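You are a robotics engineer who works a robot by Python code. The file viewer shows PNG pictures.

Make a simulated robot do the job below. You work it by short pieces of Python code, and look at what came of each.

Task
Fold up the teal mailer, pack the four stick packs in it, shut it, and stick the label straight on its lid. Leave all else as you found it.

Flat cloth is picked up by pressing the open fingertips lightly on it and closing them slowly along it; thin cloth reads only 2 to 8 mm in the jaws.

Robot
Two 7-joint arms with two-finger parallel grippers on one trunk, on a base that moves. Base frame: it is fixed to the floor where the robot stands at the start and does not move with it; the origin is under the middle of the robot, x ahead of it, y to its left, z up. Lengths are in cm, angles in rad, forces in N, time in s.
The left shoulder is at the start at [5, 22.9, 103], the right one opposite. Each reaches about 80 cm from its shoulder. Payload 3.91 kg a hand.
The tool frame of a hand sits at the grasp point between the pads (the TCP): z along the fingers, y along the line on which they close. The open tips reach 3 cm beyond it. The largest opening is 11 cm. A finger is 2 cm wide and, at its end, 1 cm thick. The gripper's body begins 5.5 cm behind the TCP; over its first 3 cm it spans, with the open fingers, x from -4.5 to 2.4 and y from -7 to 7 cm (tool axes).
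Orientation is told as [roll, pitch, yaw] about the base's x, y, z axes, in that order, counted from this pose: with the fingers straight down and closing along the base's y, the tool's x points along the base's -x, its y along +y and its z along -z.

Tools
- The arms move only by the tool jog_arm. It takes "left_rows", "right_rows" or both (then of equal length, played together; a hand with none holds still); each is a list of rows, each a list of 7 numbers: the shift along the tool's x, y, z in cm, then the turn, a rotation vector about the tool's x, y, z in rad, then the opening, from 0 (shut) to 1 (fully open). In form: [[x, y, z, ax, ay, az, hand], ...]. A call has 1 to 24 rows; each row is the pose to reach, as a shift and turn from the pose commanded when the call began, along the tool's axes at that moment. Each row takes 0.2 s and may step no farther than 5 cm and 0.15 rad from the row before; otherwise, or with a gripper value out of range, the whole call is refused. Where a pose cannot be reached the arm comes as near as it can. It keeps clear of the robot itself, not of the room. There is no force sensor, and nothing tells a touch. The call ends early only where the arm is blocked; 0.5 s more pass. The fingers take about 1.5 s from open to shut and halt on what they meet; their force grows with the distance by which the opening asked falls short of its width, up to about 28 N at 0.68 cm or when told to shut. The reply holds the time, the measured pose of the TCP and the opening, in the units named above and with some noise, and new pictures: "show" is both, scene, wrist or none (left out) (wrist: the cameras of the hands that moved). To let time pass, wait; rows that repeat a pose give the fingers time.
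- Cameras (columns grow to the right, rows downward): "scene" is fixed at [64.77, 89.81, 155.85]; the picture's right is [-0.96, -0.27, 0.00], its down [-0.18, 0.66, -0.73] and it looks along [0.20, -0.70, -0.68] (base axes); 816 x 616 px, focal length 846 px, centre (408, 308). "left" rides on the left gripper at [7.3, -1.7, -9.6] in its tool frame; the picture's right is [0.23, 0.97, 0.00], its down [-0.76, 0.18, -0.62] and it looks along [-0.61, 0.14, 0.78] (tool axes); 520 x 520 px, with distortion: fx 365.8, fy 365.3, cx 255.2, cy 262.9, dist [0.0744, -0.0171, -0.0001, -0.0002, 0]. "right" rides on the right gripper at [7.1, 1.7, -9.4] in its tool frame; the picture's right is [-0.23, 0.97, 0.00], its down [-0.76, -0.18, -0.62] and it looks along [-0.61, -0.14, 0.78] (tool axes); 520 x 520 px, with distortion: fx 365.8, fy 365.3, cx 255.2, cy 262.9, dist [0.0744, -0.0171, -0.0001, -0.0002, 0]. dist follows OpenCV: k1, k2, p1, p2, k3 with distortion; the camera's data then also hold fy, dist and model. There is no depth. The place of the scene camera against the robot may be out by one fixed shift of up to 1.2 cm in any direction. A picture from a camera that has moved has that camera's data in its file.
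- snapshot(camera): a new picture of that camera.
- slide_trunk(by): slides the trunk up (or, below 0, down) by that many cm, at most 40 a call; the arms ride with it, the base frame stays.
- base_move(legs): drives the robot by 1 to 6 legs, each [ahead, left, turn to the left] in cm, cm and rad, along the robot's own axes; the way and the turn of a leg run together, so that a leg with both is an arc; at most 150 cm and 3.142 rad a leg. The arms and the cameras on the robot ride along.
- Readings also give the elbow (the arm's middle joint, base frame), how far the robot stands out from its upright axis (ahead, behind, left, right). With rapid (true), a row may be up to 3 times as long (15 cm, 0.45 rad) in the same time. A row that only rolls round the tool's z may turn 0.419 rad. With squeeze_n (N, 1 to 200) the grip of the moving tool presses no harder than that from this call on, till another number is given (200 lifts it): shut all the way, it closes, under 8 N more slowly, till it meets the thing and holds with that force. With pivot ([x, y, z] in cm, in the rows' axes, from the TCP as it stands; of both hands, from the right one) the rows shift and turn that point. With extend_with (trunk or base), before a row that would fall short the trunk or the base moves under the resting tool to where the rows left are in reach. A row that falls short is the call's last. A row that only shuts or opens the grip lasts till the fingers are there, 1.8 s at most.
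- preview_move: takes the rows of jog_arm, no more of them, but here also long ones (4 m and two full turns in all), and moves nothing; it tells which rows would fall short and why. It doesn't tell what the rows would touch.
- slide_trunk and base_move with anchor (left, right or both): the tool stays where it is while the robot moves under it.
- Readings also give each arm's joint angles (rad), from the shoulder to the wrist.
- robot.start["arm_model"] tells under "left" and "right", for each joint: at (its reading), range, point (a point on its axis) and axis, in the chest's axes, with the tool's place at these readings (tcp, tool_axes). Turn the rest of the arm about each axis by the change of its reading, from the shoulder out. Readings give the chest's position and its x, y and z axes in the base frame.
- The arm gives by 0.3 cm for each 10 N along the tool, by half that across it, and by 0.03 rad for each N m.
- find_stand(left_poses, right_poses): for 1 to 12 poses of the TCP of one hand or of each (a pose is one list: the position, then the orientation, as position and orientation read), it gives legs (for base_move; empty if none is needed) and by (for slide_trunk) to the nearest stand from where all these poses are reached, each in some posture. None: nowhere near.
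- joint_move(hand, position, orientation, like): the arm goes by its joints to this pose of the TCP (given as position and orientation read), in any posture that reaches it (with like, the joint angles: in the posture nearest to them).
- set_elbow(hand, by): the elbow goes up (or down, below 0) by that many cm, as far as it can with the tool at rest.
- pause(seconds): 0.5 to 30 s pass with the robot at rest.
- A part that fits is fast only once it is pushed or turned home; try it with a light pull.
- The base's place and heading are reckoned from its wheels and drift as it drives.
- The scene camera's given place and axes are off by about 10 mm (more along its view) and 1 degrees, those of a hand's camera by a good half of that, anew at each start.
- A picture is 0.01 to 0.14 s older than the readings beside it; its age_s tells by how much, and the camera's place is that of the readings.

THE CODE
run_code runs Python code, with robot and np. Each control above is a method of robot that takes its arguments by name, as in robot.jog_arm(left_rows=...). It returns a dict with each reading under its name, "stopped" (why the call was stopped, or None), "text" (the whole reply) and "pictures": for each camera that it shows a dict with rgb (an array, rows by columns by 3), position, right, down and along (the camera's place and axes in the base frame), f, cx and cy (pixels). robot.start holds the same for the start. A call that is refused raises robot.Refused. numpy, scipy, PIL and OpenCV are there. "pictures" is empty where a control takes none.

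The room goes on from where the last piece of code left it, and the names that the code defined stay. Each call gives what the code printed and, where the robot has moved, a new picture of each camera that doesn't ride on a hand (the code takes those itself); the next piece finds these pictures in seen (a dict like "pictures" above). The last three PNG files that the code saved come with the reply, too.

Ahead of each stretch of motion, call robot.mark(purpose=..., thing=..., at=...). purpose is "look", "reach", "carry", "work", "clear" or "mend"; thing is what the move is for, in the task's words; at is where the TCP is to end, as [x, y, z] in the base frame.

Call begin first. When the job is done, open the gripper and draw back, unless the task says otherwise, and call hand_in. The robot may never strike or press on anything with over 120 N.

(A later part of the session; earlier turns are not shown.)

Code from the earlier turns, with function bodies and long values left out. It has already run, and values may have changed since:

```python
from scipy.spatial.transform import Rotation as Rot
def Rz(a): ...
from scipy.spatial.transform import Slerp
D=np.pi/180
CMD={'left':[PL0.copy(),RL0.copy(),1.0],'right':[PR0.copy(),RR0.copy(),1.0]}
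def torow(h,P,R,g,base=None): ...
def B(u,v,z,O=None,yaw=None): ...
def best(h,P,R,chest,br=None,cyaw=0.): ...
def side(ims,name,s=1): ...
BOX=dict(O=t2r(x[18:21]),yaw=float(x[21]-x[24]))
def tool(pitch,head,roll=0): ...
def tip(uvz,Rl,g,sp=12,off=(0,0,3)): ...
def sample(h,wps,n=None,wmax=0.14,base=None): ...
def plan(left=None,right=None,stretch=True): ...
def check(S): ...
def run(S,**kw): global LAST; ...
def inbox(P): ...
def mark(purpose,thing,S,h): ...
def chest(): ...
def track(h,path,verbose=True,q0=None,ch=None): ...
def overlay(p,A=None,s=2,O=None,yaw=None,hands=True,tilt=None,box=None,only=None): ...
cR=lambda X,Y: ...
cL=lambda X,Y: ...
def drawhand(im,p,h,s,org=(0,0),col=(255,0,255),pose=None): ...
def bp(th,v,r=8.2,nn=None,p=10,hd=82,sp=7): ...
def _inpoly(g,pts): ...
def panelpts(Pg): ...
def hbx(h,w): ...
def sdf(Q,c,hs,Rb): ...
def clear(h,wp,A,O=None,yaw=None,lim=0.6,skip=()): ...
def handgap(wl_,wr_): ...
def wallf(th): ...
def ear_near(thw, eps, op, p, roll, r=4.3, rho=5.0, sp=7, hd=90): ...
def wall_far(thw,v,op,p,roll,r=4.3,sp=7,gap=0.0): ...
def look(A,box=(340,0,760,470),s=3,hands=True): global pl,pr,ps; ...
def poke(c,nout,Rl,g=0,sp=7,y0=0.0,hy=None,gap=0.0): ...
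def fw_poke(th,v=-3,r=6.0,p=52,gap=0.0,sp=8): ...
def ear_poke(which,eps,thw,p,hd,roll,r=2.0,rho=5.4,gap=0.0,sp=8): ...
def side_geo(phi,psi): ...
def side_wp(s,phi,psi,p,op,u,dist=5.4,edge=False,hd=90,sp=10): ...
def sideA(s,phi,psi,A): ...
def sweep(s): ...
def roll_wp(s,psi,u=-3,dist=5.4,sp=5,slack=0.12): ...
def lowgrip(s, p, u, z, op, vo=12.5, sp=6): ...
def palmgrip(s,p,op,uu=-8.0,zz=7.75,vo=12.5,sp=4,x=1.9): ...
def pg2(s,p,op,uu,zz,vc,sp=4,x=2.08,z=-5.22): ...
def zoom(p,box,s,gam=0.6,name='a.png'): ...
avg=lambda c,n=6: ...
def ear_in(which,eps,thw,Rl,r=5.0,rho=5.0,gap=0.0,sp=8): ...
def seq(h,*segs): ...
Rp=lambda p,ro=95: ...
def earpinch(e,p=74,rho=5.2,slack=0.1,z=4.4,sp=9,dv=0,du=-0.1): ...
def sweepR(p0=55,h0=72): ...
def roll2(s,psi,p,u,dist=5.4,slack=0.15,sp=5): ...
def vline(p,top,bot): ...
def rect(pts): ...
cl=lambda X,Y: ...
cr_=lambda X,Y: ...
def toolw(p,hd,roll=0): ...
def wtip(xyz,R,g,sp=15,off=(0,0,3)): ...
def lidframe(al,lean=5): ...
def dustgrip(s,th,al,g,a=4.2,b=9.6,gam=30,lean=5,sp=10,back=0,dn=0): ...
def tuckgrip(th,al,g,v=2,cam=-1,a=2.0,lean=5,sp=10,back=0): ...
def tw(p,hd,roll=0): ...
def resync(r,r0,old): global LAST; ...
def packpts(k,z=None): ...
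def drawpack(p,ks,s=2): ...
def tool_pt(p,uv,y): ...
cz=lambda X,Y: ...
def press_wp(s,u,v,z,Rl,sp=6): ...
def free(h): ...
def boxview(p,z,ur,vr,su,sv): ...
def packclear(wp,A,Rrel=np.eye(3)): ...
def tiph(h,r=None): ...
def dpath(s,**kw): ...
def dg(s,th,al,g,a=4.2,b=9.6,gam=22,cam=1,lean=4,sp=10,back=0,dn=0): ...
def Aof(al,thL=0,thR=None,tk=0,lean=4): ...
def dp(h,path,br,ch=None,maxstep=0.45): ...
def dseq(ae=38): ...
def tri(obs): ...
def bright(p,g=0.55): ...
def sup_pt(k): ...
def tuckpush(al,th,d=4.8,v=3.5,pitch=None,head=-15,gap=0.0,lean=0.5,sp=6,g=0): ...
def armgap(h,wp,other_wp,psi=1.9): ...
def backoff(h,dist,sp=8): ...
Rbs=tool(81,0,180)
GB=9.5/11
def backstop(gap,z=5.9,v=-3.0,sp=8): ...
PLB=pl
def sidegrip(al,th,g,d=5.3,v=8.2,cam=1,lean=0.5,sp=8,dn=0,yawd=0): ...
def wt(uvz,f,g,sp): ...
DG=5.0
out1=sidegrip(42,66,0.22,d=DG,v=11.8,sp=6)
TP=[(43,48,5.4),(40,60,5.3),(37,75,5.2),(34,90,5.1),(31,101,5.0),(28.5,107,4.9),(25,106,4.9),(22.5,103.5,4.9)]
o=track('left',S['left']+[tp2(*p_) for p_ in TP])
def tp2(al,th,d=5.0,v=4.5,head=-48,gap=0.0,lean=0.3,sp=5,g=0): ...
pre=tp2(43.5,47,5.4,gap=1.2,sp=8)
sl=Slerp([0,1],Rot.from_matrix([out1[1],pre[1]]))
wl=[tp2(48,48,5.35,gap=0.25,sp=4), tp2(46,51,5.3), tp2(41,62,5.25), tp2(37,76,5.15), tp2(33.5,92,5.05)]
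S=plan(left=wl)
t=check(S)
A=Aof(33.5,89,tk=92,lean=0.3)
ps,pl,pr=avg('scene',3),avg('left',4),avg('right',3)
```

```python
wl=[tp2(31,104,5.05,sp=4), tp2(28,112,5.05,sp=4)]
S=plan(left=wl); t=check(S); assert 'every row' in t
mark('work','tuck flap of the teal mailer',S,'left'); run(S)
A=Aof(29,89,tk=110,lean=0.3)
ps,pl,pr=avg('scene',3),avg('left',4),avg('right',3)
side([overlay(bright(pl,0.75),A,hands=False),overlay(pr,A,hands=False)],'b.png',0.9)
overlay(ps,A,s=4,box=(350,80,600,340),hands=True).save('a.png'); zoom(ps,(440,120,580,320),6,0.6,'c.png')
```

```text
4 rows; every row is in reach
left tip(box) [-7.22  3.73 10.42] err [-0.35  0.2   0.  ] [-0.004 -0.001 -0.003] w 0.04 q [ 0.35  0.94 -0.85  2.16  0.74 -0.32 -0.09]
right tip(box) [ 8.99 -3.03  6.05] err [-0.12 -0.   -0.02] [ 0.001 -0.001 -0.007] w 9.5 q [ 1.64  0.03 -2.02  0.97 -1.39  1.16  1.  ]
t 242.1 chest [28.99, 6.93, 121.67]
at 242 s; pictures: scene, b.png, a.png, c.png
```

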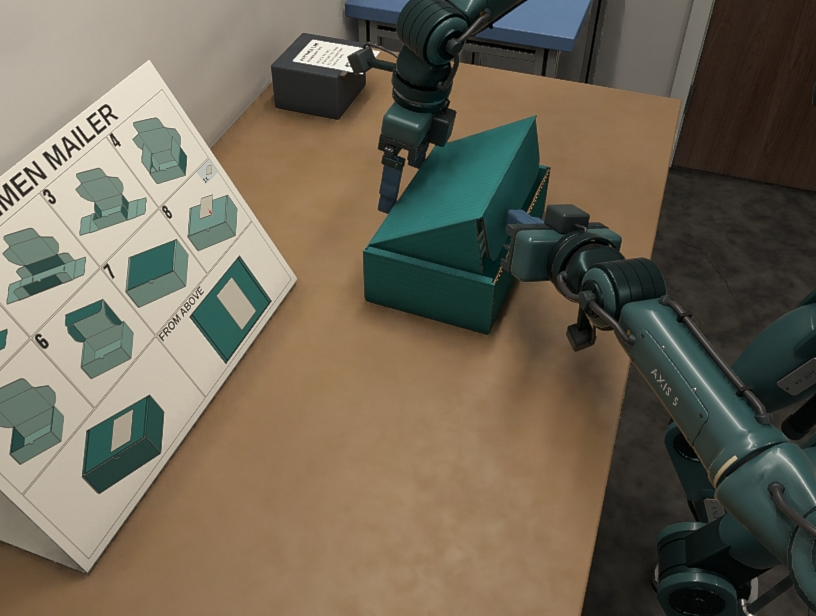

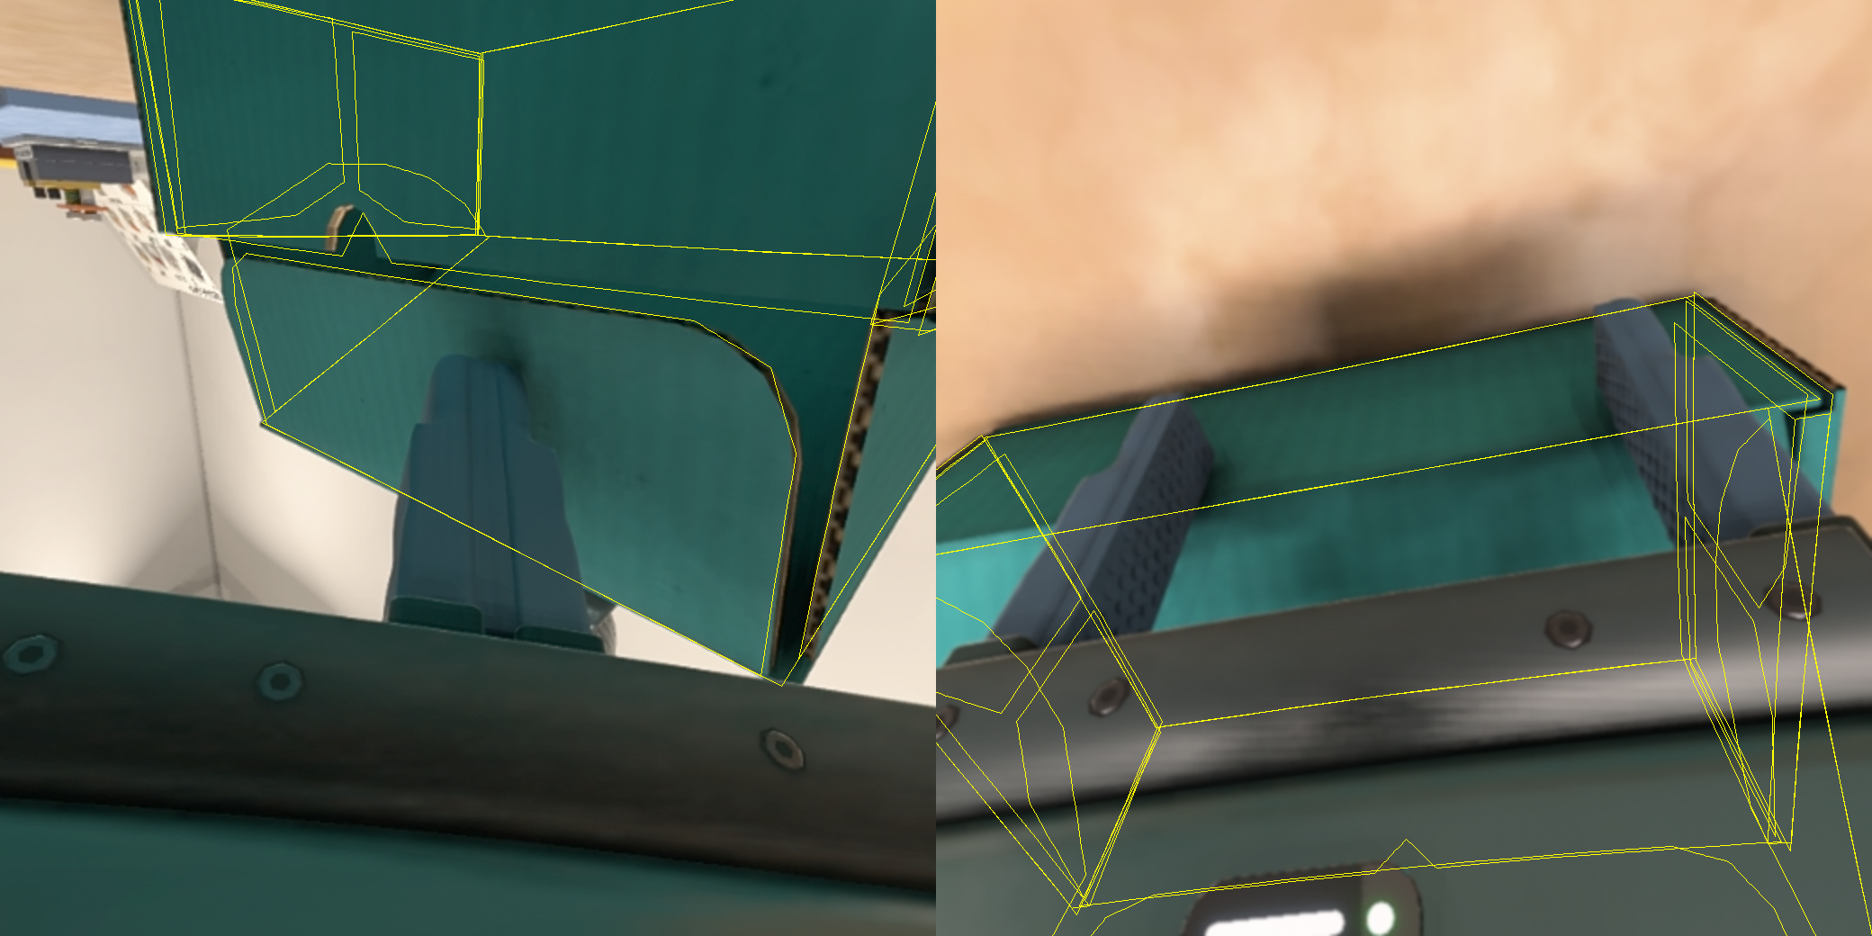

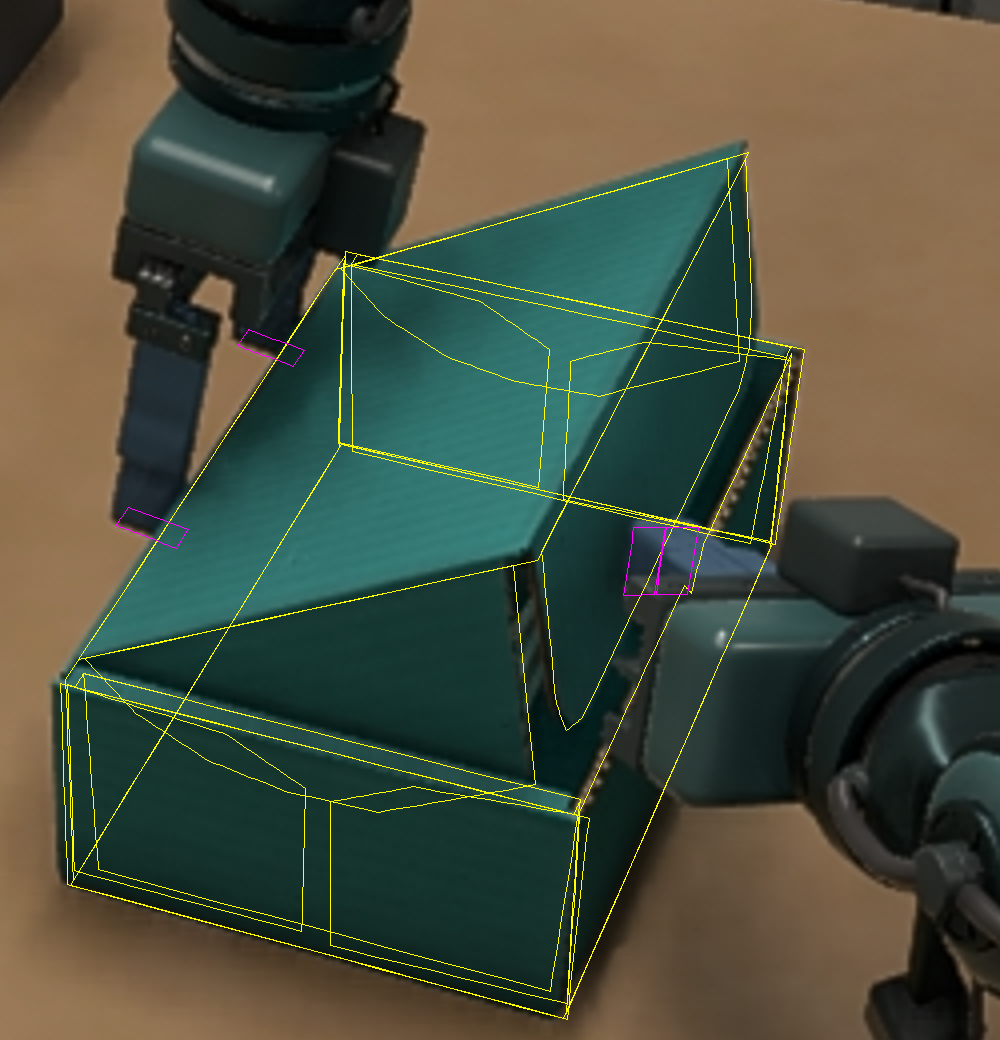

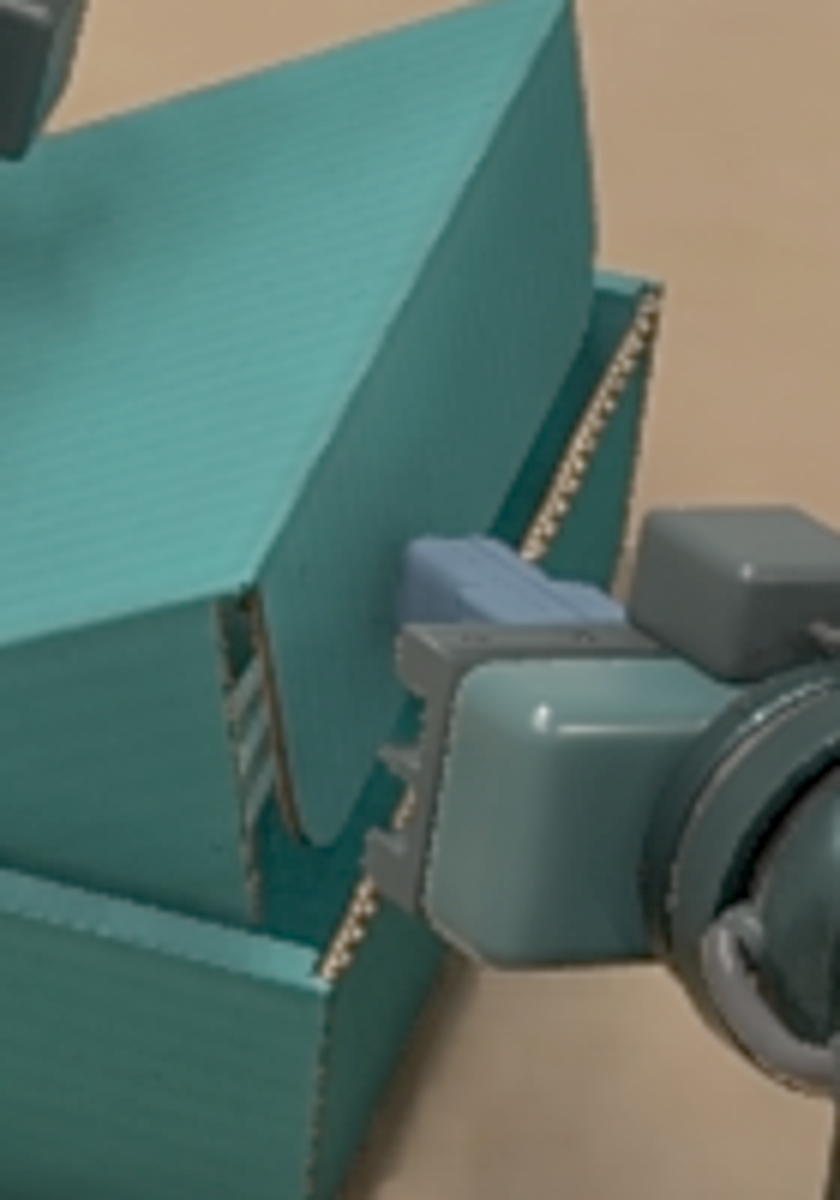

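```python
Pl,Rl_,_=CMD['left']; Rb_=Rz(BOX['yaw'])
def sh_(du,dz,sp=3,dv=0): return (Pl+Rb_@np.array([du,dv,dz]),Rl_,0,sp)
S=plan(left=[sh_(-0.2,-0.9),sh_(-0.5,-1.68),sh_(-1.7,-1.6)]); t=check(S); assert 'every row' in t
print([clear('left',w,Aof(23.5,89,tk=103,lean=0.3),lim=0.5,skip=('Tk',)) for w in S['left']])
mark('work','tuck flap of the teal mailer',S,'left'); run(S)
A=Aof(23.5,89,tk=103,lean=0.3)
ps,pl,pr=avg('scene',3),avg('left',4),avg('right',3)
side([overlay(bright(pl,0.75),A,hands=False),overlay(pr,A,hands=False)],'b.png',0.9)
overlay(ps,A,s=4,box=(350,80,600,340),hands=True).save('a.png')
```

```text
5 rows; every row is in reach
['', 'tip-/F 0.4', 'tip-/F -0.1, tip+/F 0.0', 'tip-/F 0.3, tip+/F 0.1', 'tip+/F 0.3']
left tip(box) [-8.64  3.77  8.76] err [-0.07  0.2  -0.05] [0.    0.002 0.002] w 0.04 q [ 0.26  0.93 -0.83  2.17  0.68 -0.3  -0.09]
right tip(box) [ 8.97 -3.    6.03] err [-0.13  0.03 -0.04] [ 0.003  0.001 -0.005] w 9.51 q [ 1.64  0.03 -2.02  0.97 -1.39  1.16  1.  ]
t 243.4 chest [29.01, 6.93, 121.66]
at 243 s; pictures: scene, b.png, a.png
```

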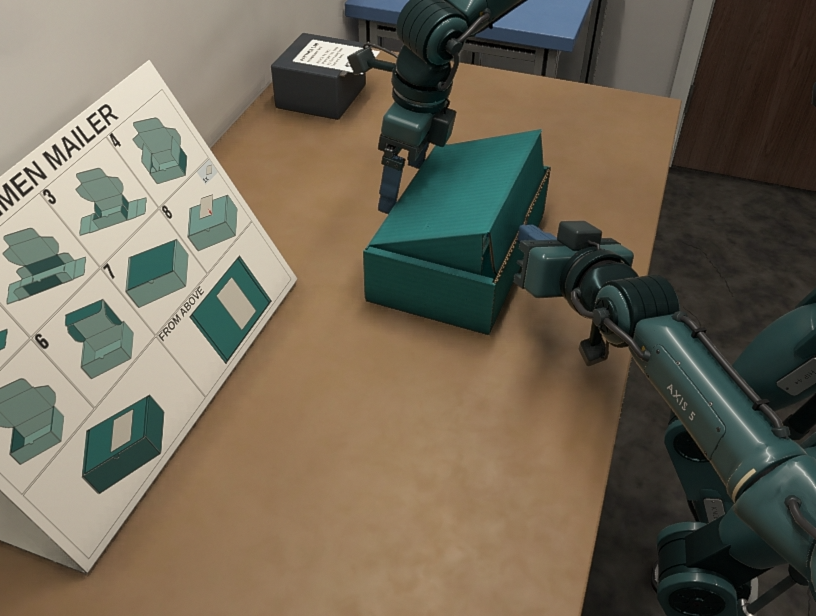

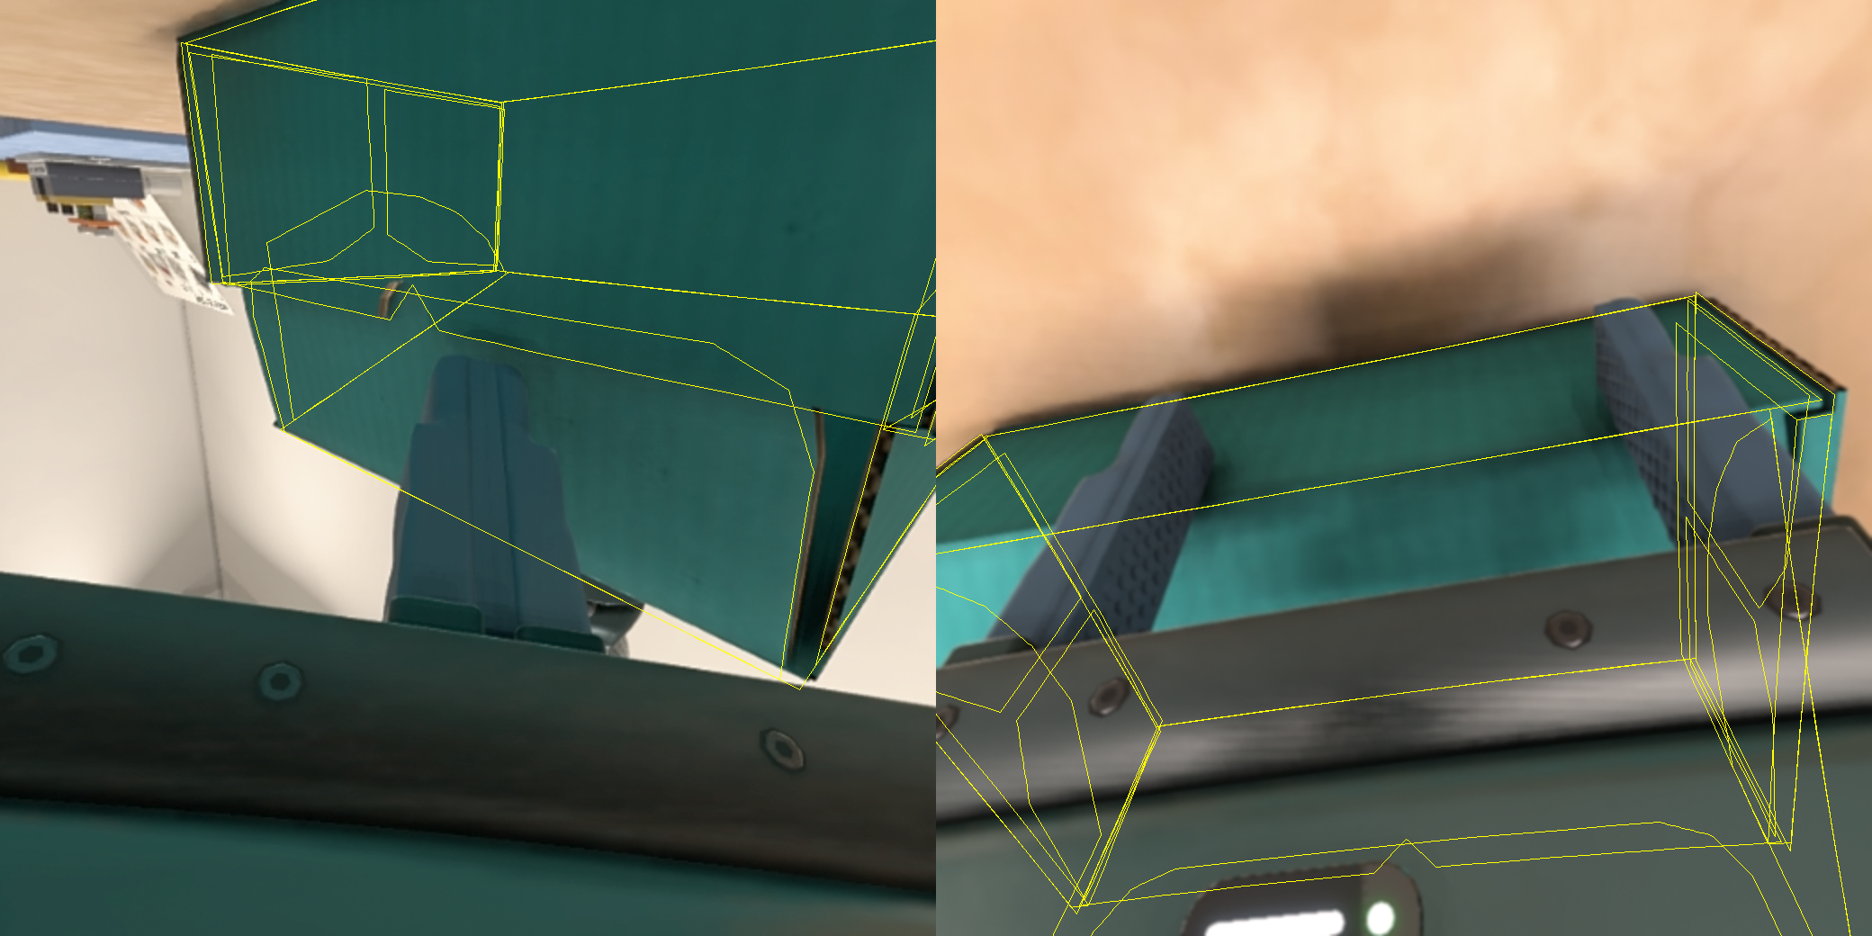

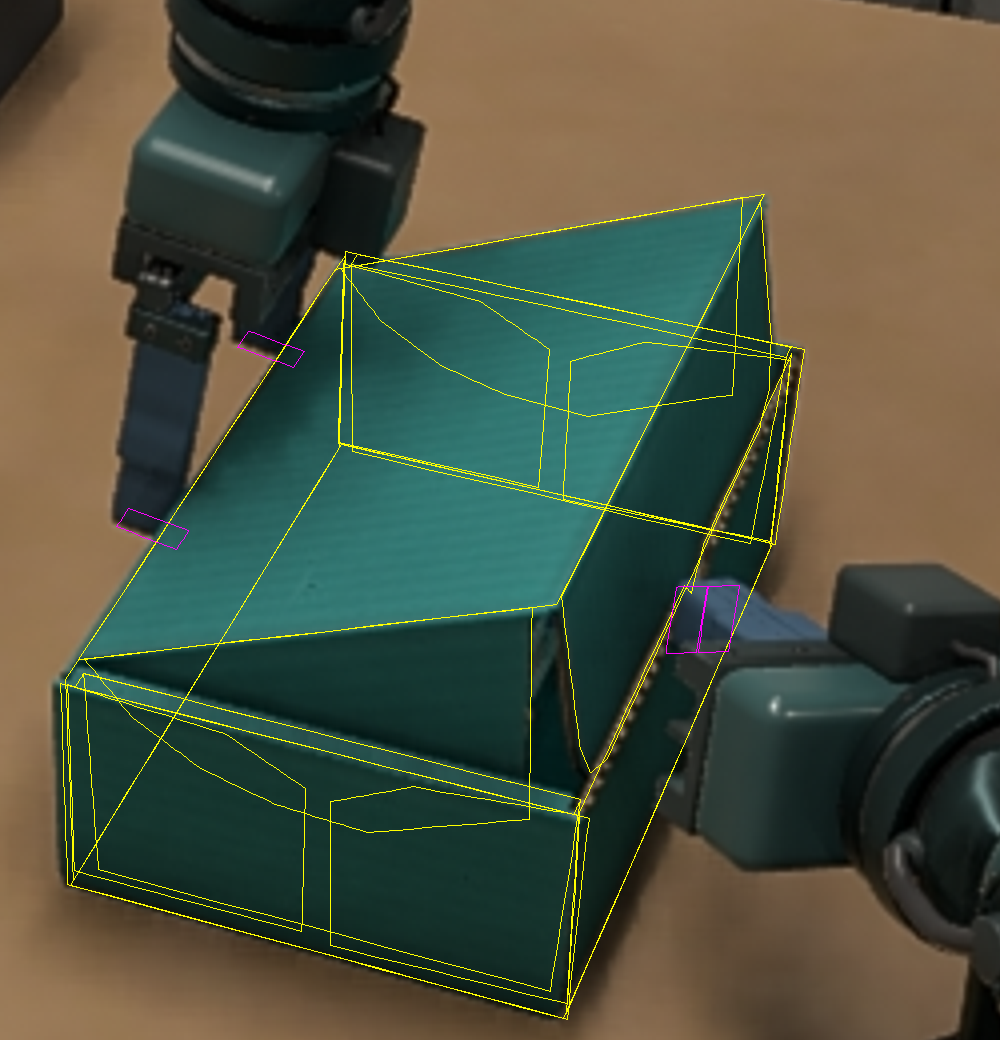

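```python
def touch(C,no,Rl,g=0,sp=5,gap=0.0):
    k=Rl.T@(-np.array(no,float)); h_=np.hypot(k[1],k[2]); sup=0.97*abs(k[0])+0.65*abs(k[1])+0.35*h_+2.72*k[2]
    c0=np.array([0.97*np.sign(k[0]),0,3.0]); return tip(np.array(C)+np.array(no)*(gap+sup-c0@k),Rl,g,sp,off=c0)
def lidpress(al,s=13.0,v=1.5,gap=0.0,sp=5,Rl=None):
    H,sh,xh=lidframe(al,0.3); Rl=tool(50,-45,0) if Rl is None else Rl
    return touch(H+s*sh-0.14*xh+np.array([0,v,0]),-xh,Rl,0,sp,gap)
wl=[tip((-9.3,3.7,11.5),tool(24,-48,9),0,8), tip((-7.2,3,16.2),tool(38,-46,3),0,10), lidpress(23.5,gap=1.0,sp=8), lidpress(22,sp=4), lidpress(15), lidpress(8), lidpress(2), lidpress(-0.8,sp=2.5)]
S=plan(left=wl); t=check(S); track('left',S['left'])
print([clear('left',w,Aof(23.5,89,tk=103,lean=0.3),lim=0.7) for w in S['left'][:11]])
print(clear('left',S['left'][-1],Aof(0,89,tk=90,lean=0.3),lim=1.0), min(handgap(w,CMD['right']) for w in S['left']), min(armgap('right',CMD['right'],w) for w in S['left']))
assert 'every row' in t
mark('work','lid of the teal mailer',S,'left'); run(S)
A=Aof(0,89,tk=90,lean=0.3)
ps,pl,pr=avg('scene',3),avg('left',4),avg('right',3)
side([overlay(bright(pl,0.75),A,hands=False),overlay(pr,A,hands=False)],'b.png',0.9)
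zoom(ps,(350,100,600,340),4,0.65,'a.png')
```

```text
16 rows; every row is in reach
left min margin 0.20 at row 4/16 [ 0.56  0.85 -0.77  2.31  0.84 -0.94  0.17] max step 0.22 end [ 0.79  0.65 -1.02  2.06  0.83 -1.17  0.3 ] psi 1.0
['', '', '', '', '', '', 'tip-/Ld 0.5, tip-/Tk 0.7', 'tip-/Ld 0.7', 'tip-/Ld 0.1, tip+/Ld 0.3', 'tip-/Ld -0.5, tip+/Ld -0.3, tip-/Tk 0.4', 'tip-/Ld -0.5, fin-/Ld -0.1, tip+/Ld -0.5, fin+/Ld 0.0, tip-/Tk -0.3, fin-/Tk -0.0, tip+/Tk 0.3, fin+/Tk 0.2']
tip-/Ld -0.3, tip+/Ld -0.3 (5.3, 'Ltip+/Rhous') 7.6
left tip(box) [-4.81  1.06  8.4 ] err [-0.08  0.1   0.11] [-0.002 -0.004 -0.001] w 0.04 q [ 0.71  0.62 -0.94  2.07  0.81 -1.23  0.26]
right tip(box) [ 8.96 -3.02  6.02] err [-0.15  0.02 -0.05] [-0.002  0.    -0.004] w 9.51 q [ 1.64  0.03 -2.02  0.97 -1.39  1.16  1.  ]
t 246.9 chest [29.0, 6.94, 121.67]
at 247 s; pictures: scene, b.png, a.png
```

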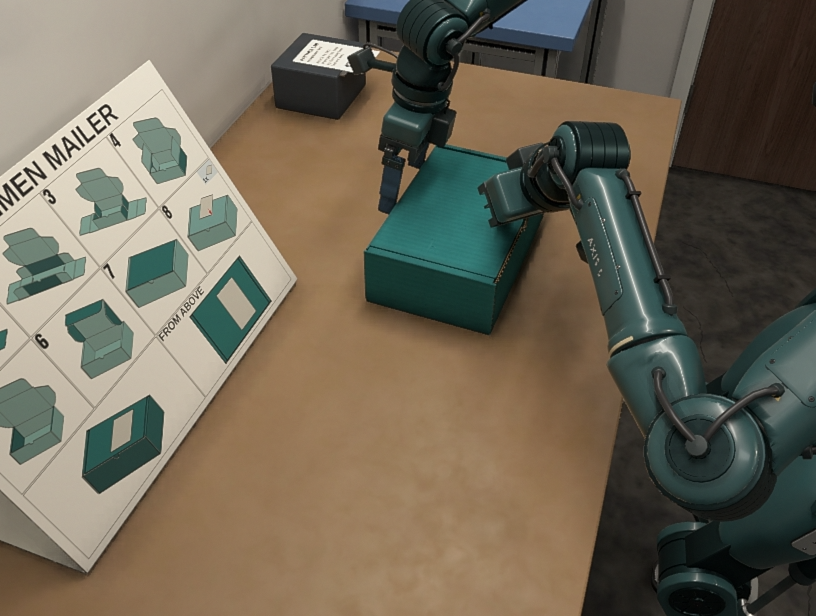

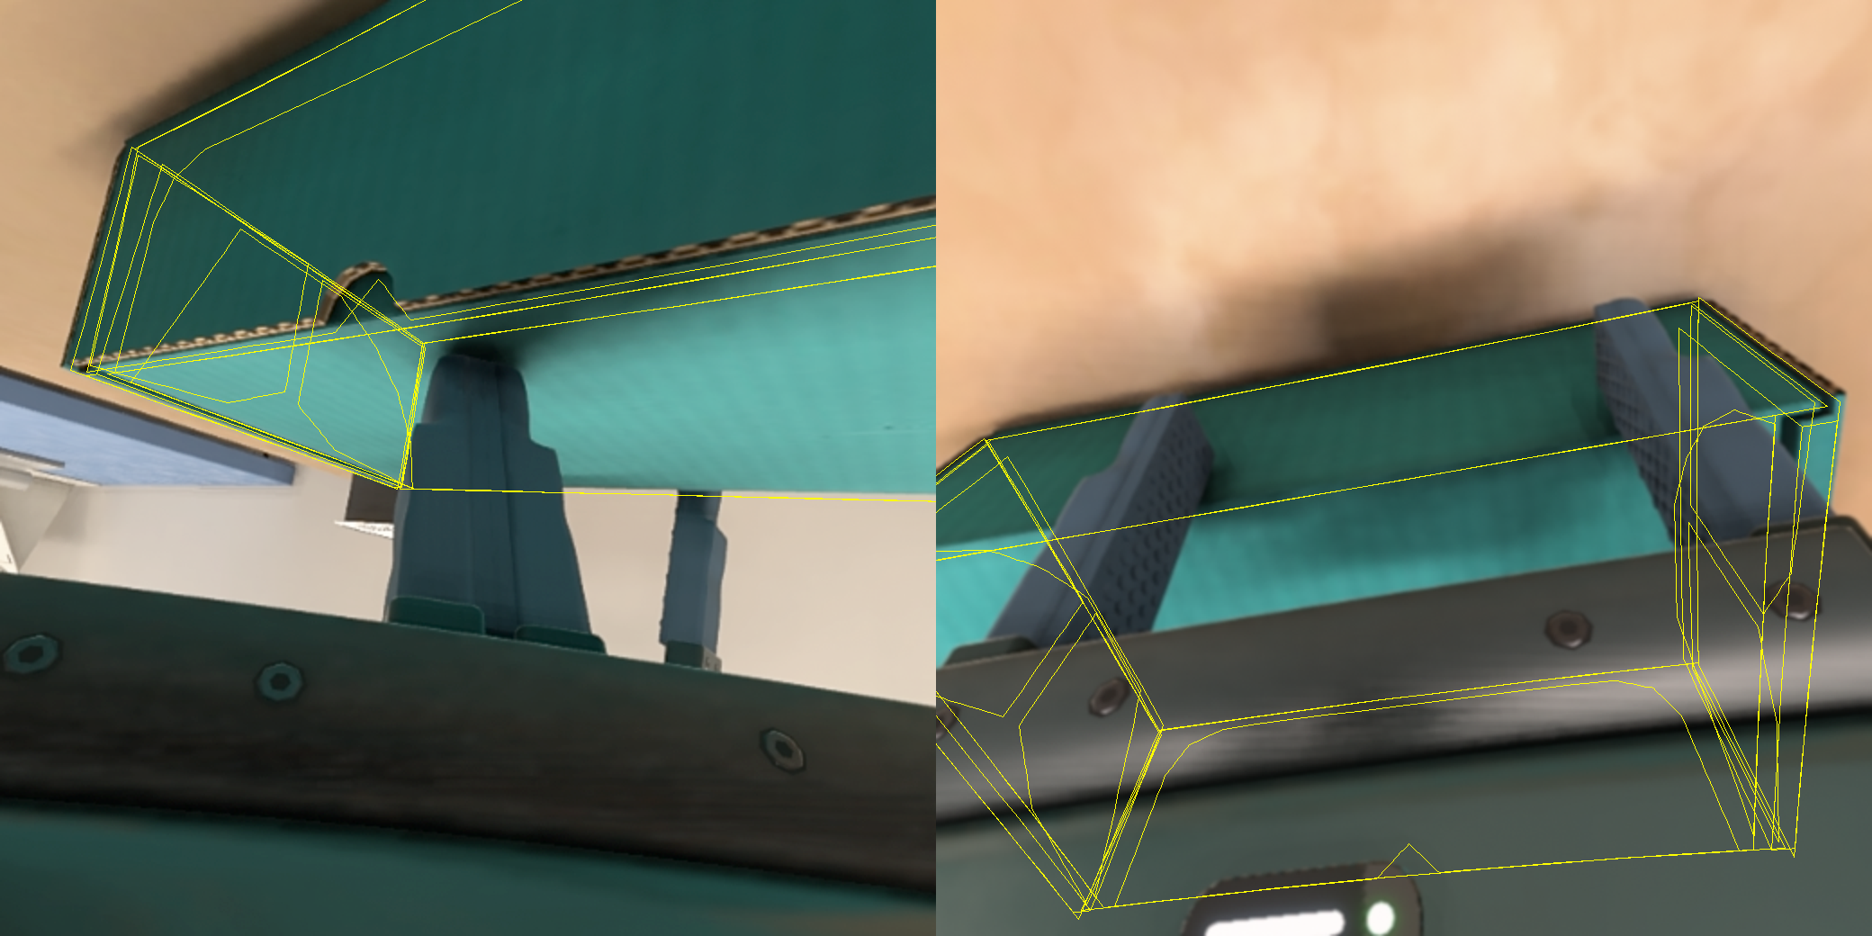

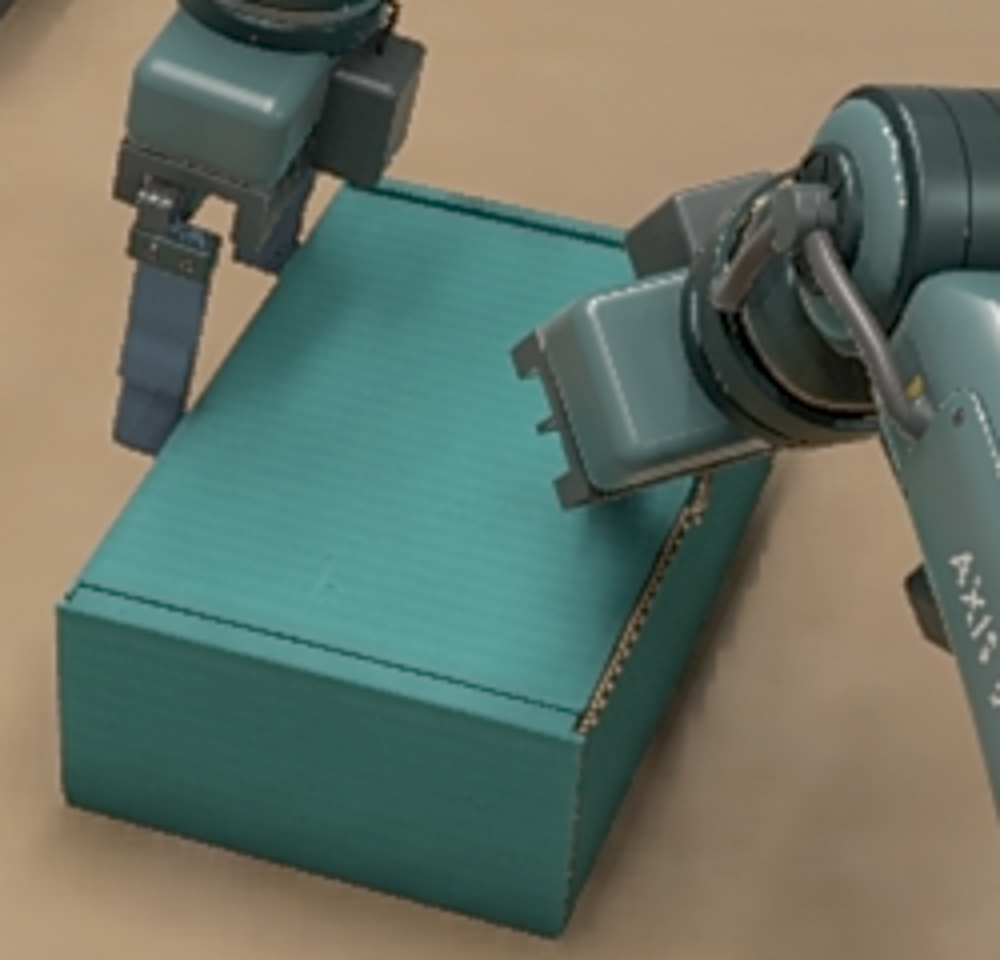

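```python
im=zoom(PLB,(335,160,520,380),6,1.0,None).rotate(180); im.save('a.png')
ps=avg('scene',8); zoom(ps,(180,170,300,375),6,0.9,'b.png'); zoom(ps,(265,25,385,125),9,0.9,'c.png')
```

```text
at 247 s; pictures: a.png, b.png, c.png
```

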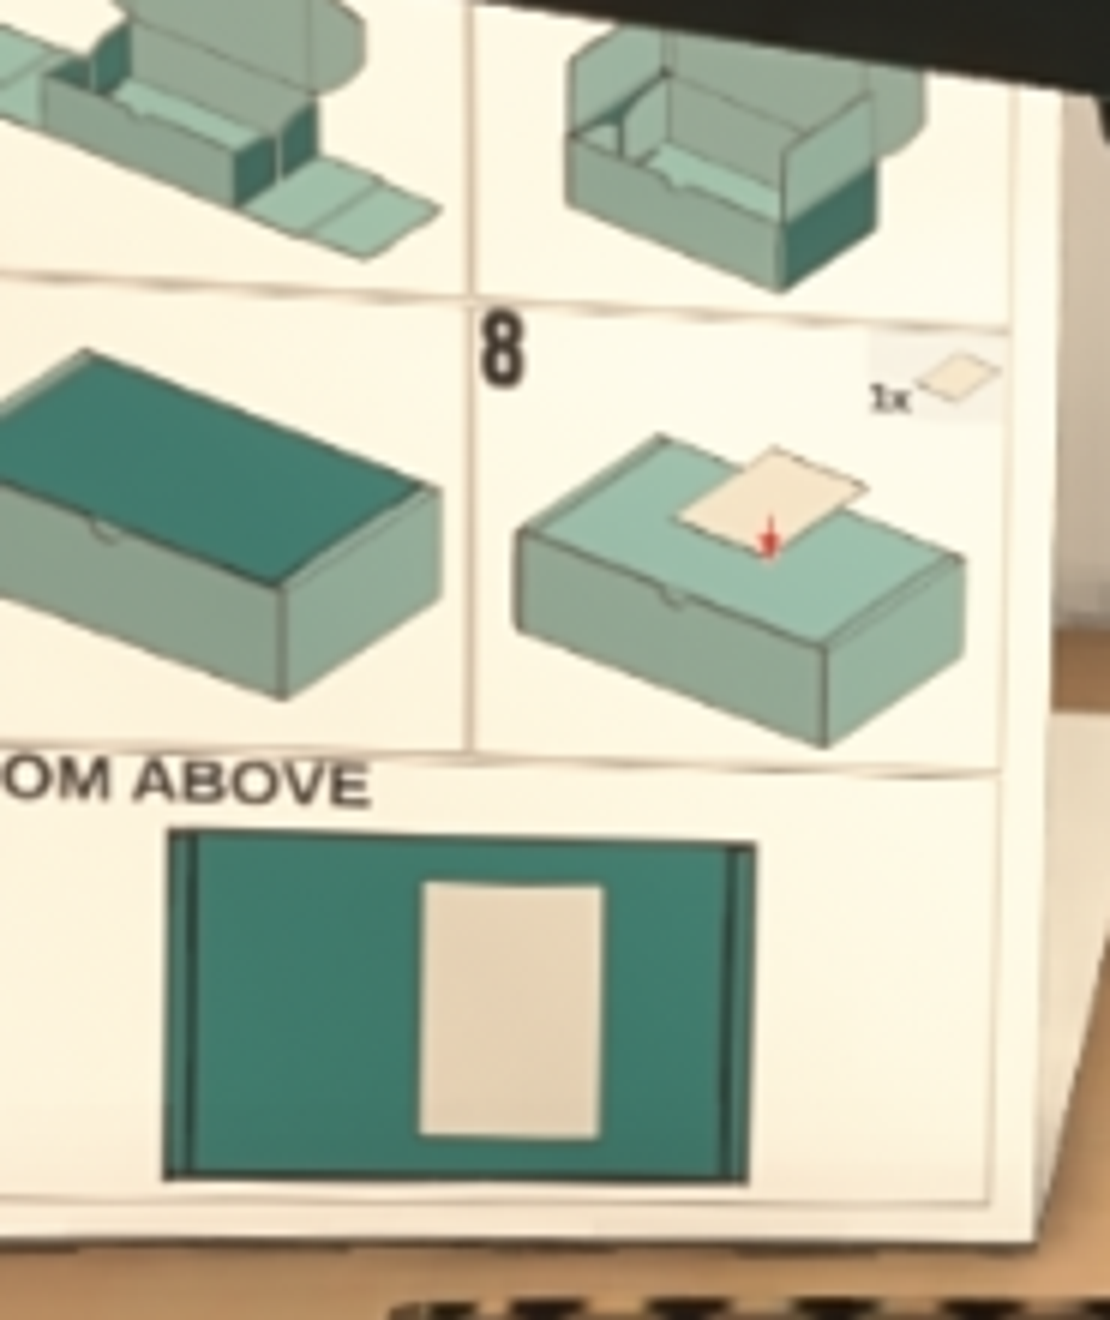

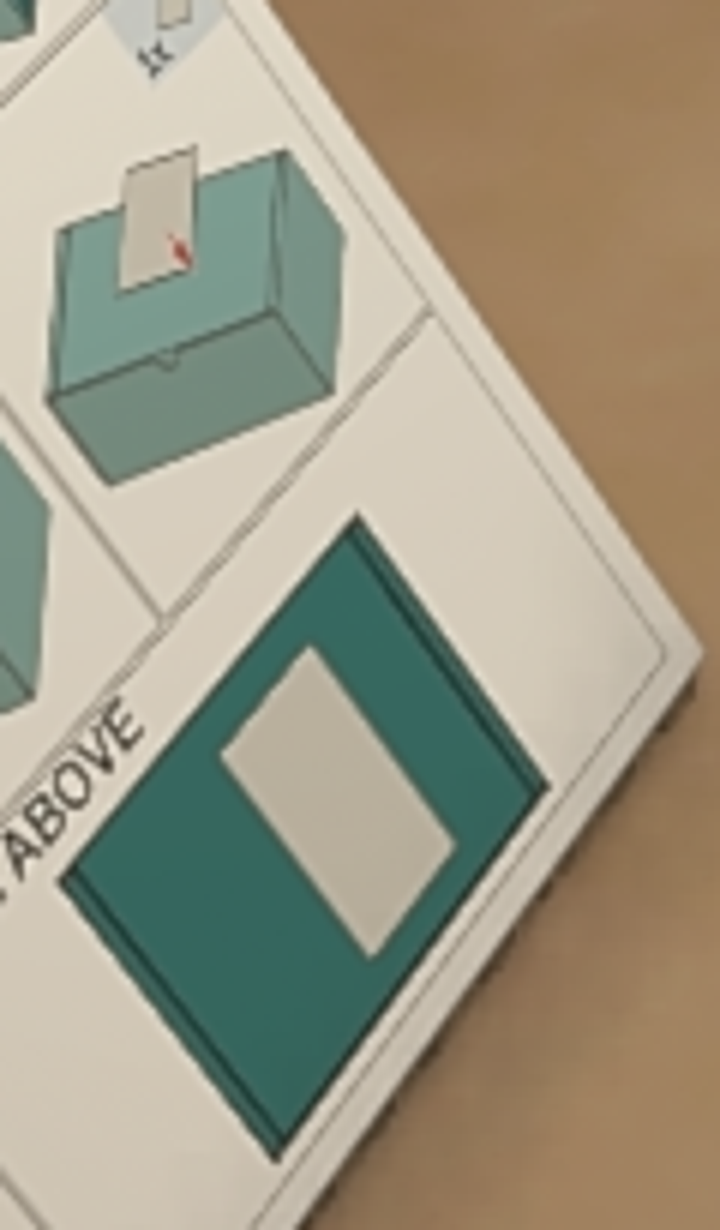

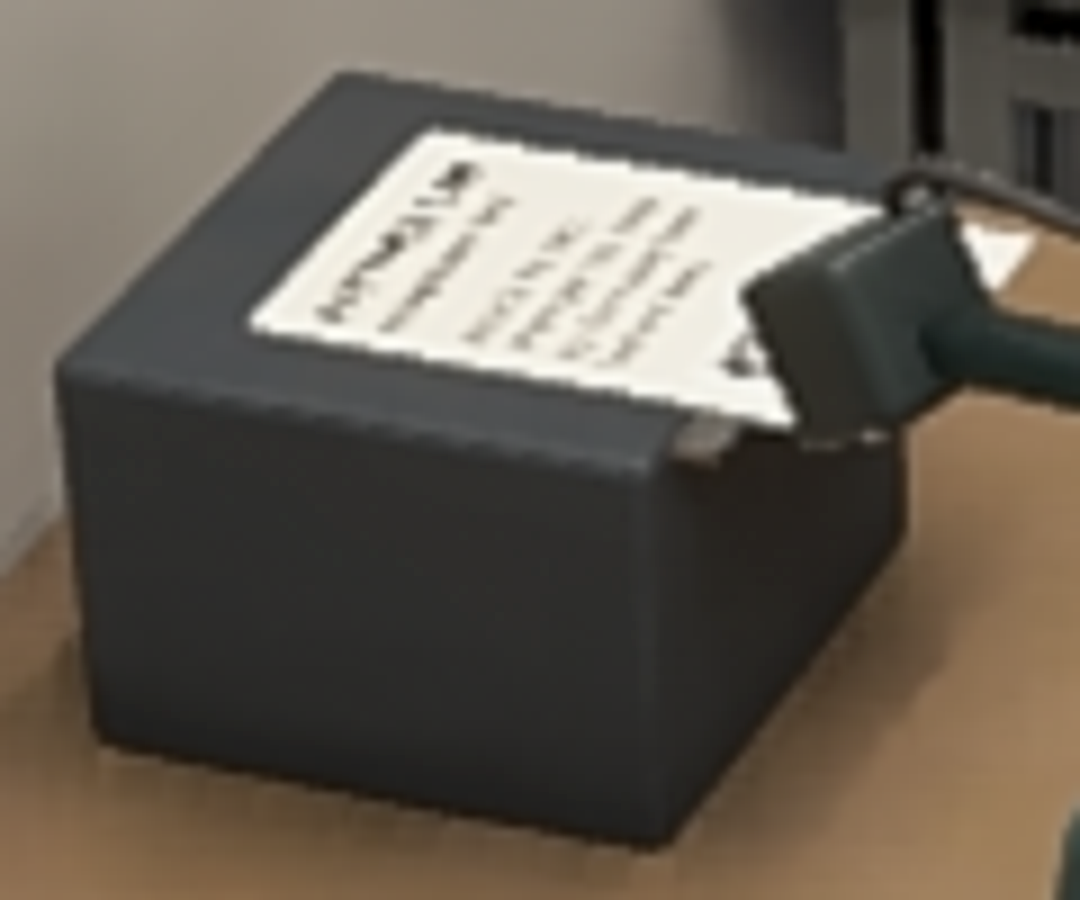

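```python
import cv2
Hh=cv2.getPerspectiveTransform(np.float32([(168,828),(757,845),(748,1186),(164,1181)]),np.float32([(7.85,12.2),(7.85,-12.2),(-7.85,-12.2),(-7.85,12.2)]))
print(cv2.perspectiveTransform(np.float32([[(421,882),(604,886),(599,1139),(418,1135)]]),Hh).round(2))
Hh=cv2.getPerspectiveTransform(np.float32([(57,880),(357,511),(551,787),(277,1163)]),np.float32([(7.85,12.2),(7.85,-12.2),(-7.85,-12.2),(-7.85,12.2)]))
print(cv2.perspectiveTransform(np.float32([[(220,754),(310,645),(456,847),(373,959)]]),Hh).round(2))
A=Aof(0,89,tk=90,lean=0.3)
def labelpath(roll,hd=0,mid=None):
    Rp=tw(0,-3.5+hd,roll); Rq=tool(9,hd,roll)
    w1=[tip((10.5,-4,11),Rbs,GB,12), wtip([93,-15,100],tw(60,0,180 if roll>0 else -180),0.4,20)]
    w1=[tip((10.5,-4,11),Rbs,GB,12), wtip([97.5,-23.3,93.3],Rp,0.3,20)]
    w2=[wtip([104.3,-23.6,93.1],Rp,0.15,6), wtip([94,-23,95.5],Rp,0,8), tip((-2,-15,12),Rq,0,15), tip((-3.7,-2.1,11),Rq,0,15), tip((-3.7,-2.1,9.1),Rq,0,5), tip((-8,-2.1,9.8),Rq,0.1,5)]
    return w1,w2
for roll in (90,-90):
  for hd in (0,12):
    w1,w2=labelpath(roll,hd); S1=plan(right=w1)['right']; S2=sample('right',w2,base=S1[-1])
    print('roll',roll,hd,'cam dir',w2[0][1][:,0].round(1),'pick',best('right',*w2[0][:2],chest()[0]),'place',best('right',*w2[4][:2],chest()[0]))
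    for br in (0,1):
        m,qs=dp('right',S2,br); print('   from pick br',br,round(m,2),qs[0],qs[-1])
    m,qs=dp('right',S1+S2,1); print('   whole',round(m,2),qs[len(S1)-1],qs[-1])
    o=track('right',S1+S2); print('   ',robot.preview_move(right_rows=[torow('right',*w[:3]) for w in w1+w2])['text'][:260])
```

```text
[[[ 5.76  1.89]
  [ 5.79 -5.74]
  [-5.75 -5.77]
  [-5.66  1.83]]]
[[[ 5.74  1.75]
  [ 5.64 -5.65]
  [-5.79 -5.67]
  [-5.78  1.72]]]
roll 90 0 cam dir [ 0.1  1.  -0. ] pick  0.79[-0.3,2.4]  0.88[-0.3,2.4] place  0.34[-0.3,2.4]  0.56[-0.3,2.4]
   from pick br 0 0.32 (array([ 0.36,  0.1 ,  0.06,  1.26,  0.52, -0.06,  1.13]), np.float64(0.1)) (array([-0.01,  0.02, -1.01,  1.96, -1.23, -1.19,  2.67]), np.float64(0.0))
   from pick br 1 0.32 (array([ 0.46,  0.49, -0.54,  1.26,  1.98,  0.37,  0.24]), np.float64(0.8)) (array([-0.01,  0.02, -1.01,  1.96, -1.23, -1.19,  2.67]), np.float64(0.0))
   whole -0.04 (array([ 0.58,  0.67, -0.89,  1.32,  2.09,  0.58,  0.42]), np.float64(1.1)) (array([ 0.25,  0.14, -1.23,  1.96,  2.07,  1.46, -0.35]), np.float64(0.3))
right min margin -0.52 at row 16/49 [ 1.69  0.13 -3.08  1.41 -3.12  1.21  1.57] max step 2.94 end [-0.13 -0.06 -0.91  1.96 -1.31 -1.05  2.62] psi -0.2
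    right hand would fall short: row 2, 3, 4, 5, 6 (row 2: joint 3, 5 at its end (1 is at the shoulder); short by 7.6 cm and 0.524 rad; another posture of the arm reaches the last pose; with extend_with the robot looks for a place from which the rows are in reach)
roll 90 12 cam dir [-0.1  1.  -0. ] pick  0.80[-0.3,2.5]  0.80[-0.3,2.5] place  0.46[-0.3,2.4]  0.54[-0.3,1.7]
   from pick br 0 0.27 (array([ 0.38,  0.34, -0.13,  1.21,  1.95, -0.15, -0.02]), np.float64(0.4)) (array([ 0.04,  0.2 , -1.02,  2.07, -1.02, -1.06,  2.63]), np.float64(0.2))
   from pick br 1 0.27 (array([ 0.69,  0.74, -1.03,  1.21,  1.68,  0.4 ,  0.96]), np.float64(1.3)) (array([ 0.04,  0.2 , -1.02,  2.07, -1.02, -1.06,  2.63]), np.float64(0.2))
   whole -0.04 (array([ 1.08,  0.83, -1.75,  1.27,  2.  ,  0.71,  1.07]), np.float64(1.8)) (array([ 1.28,  0.16, -2.17,  2.07,  2.86,  1.9 ,  0.47]), np.float64(1.7))
right min margin -0.52 at row 15/50 [ 1.8   0.09 -3.08  1.52 -3.13  1.08  1.74] max step 2.66 end [-0.3  -0.09 -0.72  2.07 -1.09 -0.66  2.34] psi -0.3
    right hand would fall short: row 2, 3, 4, 5, 6, 7, 8 (row 2: joint 3, 5 at its end (1 is at the shoulder); short by 9.9 cm and 0.733 rad; another posture of the arm reaches the last pose; with extend_with the robot looks for a place from which the rows are in 
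roll -90 0 cam dir [-0.1 -1.  -0. ] pick  0.88[-0.3,2.4]  0.71[-0.3,2.4] place  0.56[-0.3,2.4]  0.34[-0.3,2.4]
   from pick br 0 0.32 (array([ 0.85,  0.73, -1.35,  1.26, -0.94, -0.73,  0.63]), np.float64(1.5)) (array([-0.01,  0.02, -1.01,  1.96, -1.23, -1.19, -0.47]), np.float64(0.0))
   from pick br 1 0.32 (array([ 0.36,  0.05,  0.14,  1.26, -2.21,  0.1 ,  0.65]), np.float64(0.0)) (array([-0.01,  0.02, -1.01,  1.96, -1.23, -1.19, -0.47]), np.float64(0.0))
   whole 0.07 (array([ 0.36, -0.11,  0.35,  1.32, -2.02,  0.25,  0.25]), np.float64(-0.3)) (array([-0.01,  0.02, -1.01,  1.96, -1.23, -1.19, -0.47]), np.float64(0.0))
right min margin -0.35 at row 37/49 [-0.29 -0.75  0.07  2.15 -2.87  0.42  0.6 ] max step 2.03 end [-0.13 -0.06 -0.91  1.96 -1.31 -1.05 -0.52] psi -0.2
    every row is in reach
roll -90 12 cam dir [ 0.1 -1.  -0. ] pick  0.80[-0.3,2.5]  0.80[-0.3,2.5] place  0.54[-0.3,2.4]  0.46[-0.3,1.7]
   from pick br 0 0.27 (array([ 0.81,  0.78, -1.26,  1.21, -1.36, -0.5 ,  1.  ]), np.float64(1.5)) (array([ 0.04,  0.2 , -1.02,  2.07, -1.02, -1.06, -0.51]), np.float64(0.2))
   from pick br 1 0.27 (array([ 0.47,  0.57, -0.54,  1.21,  1.2 ,  0.15, -2.06]), np.float64(0.9)) (array([ 0.04,  0.2 , -1.02,  2.07, -1.02, -1.06, -0.51]), np.float64(0.2))
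   whole 0.27 (array([ 0.34,  0.14,  0.17,  1.27, -1.66,  0.35,  0.18]), np.float64(0.1)) (array([ 0.04,  0.2 , -1.02,  2.07, -1.02, -1.06, -0.51]), np.float64(0.2))
right min margin -0.33 at row 40/48 [-0.49 -0.74 -0.21  2.12 -2.88  0.41  0.55] max step 2.01 end [-0.25 -0.04 -0.76  2.07 -1.09 -0.73 -0.75] psi -0.3
    every row is in reach
at 247 s; pictures: scene
```

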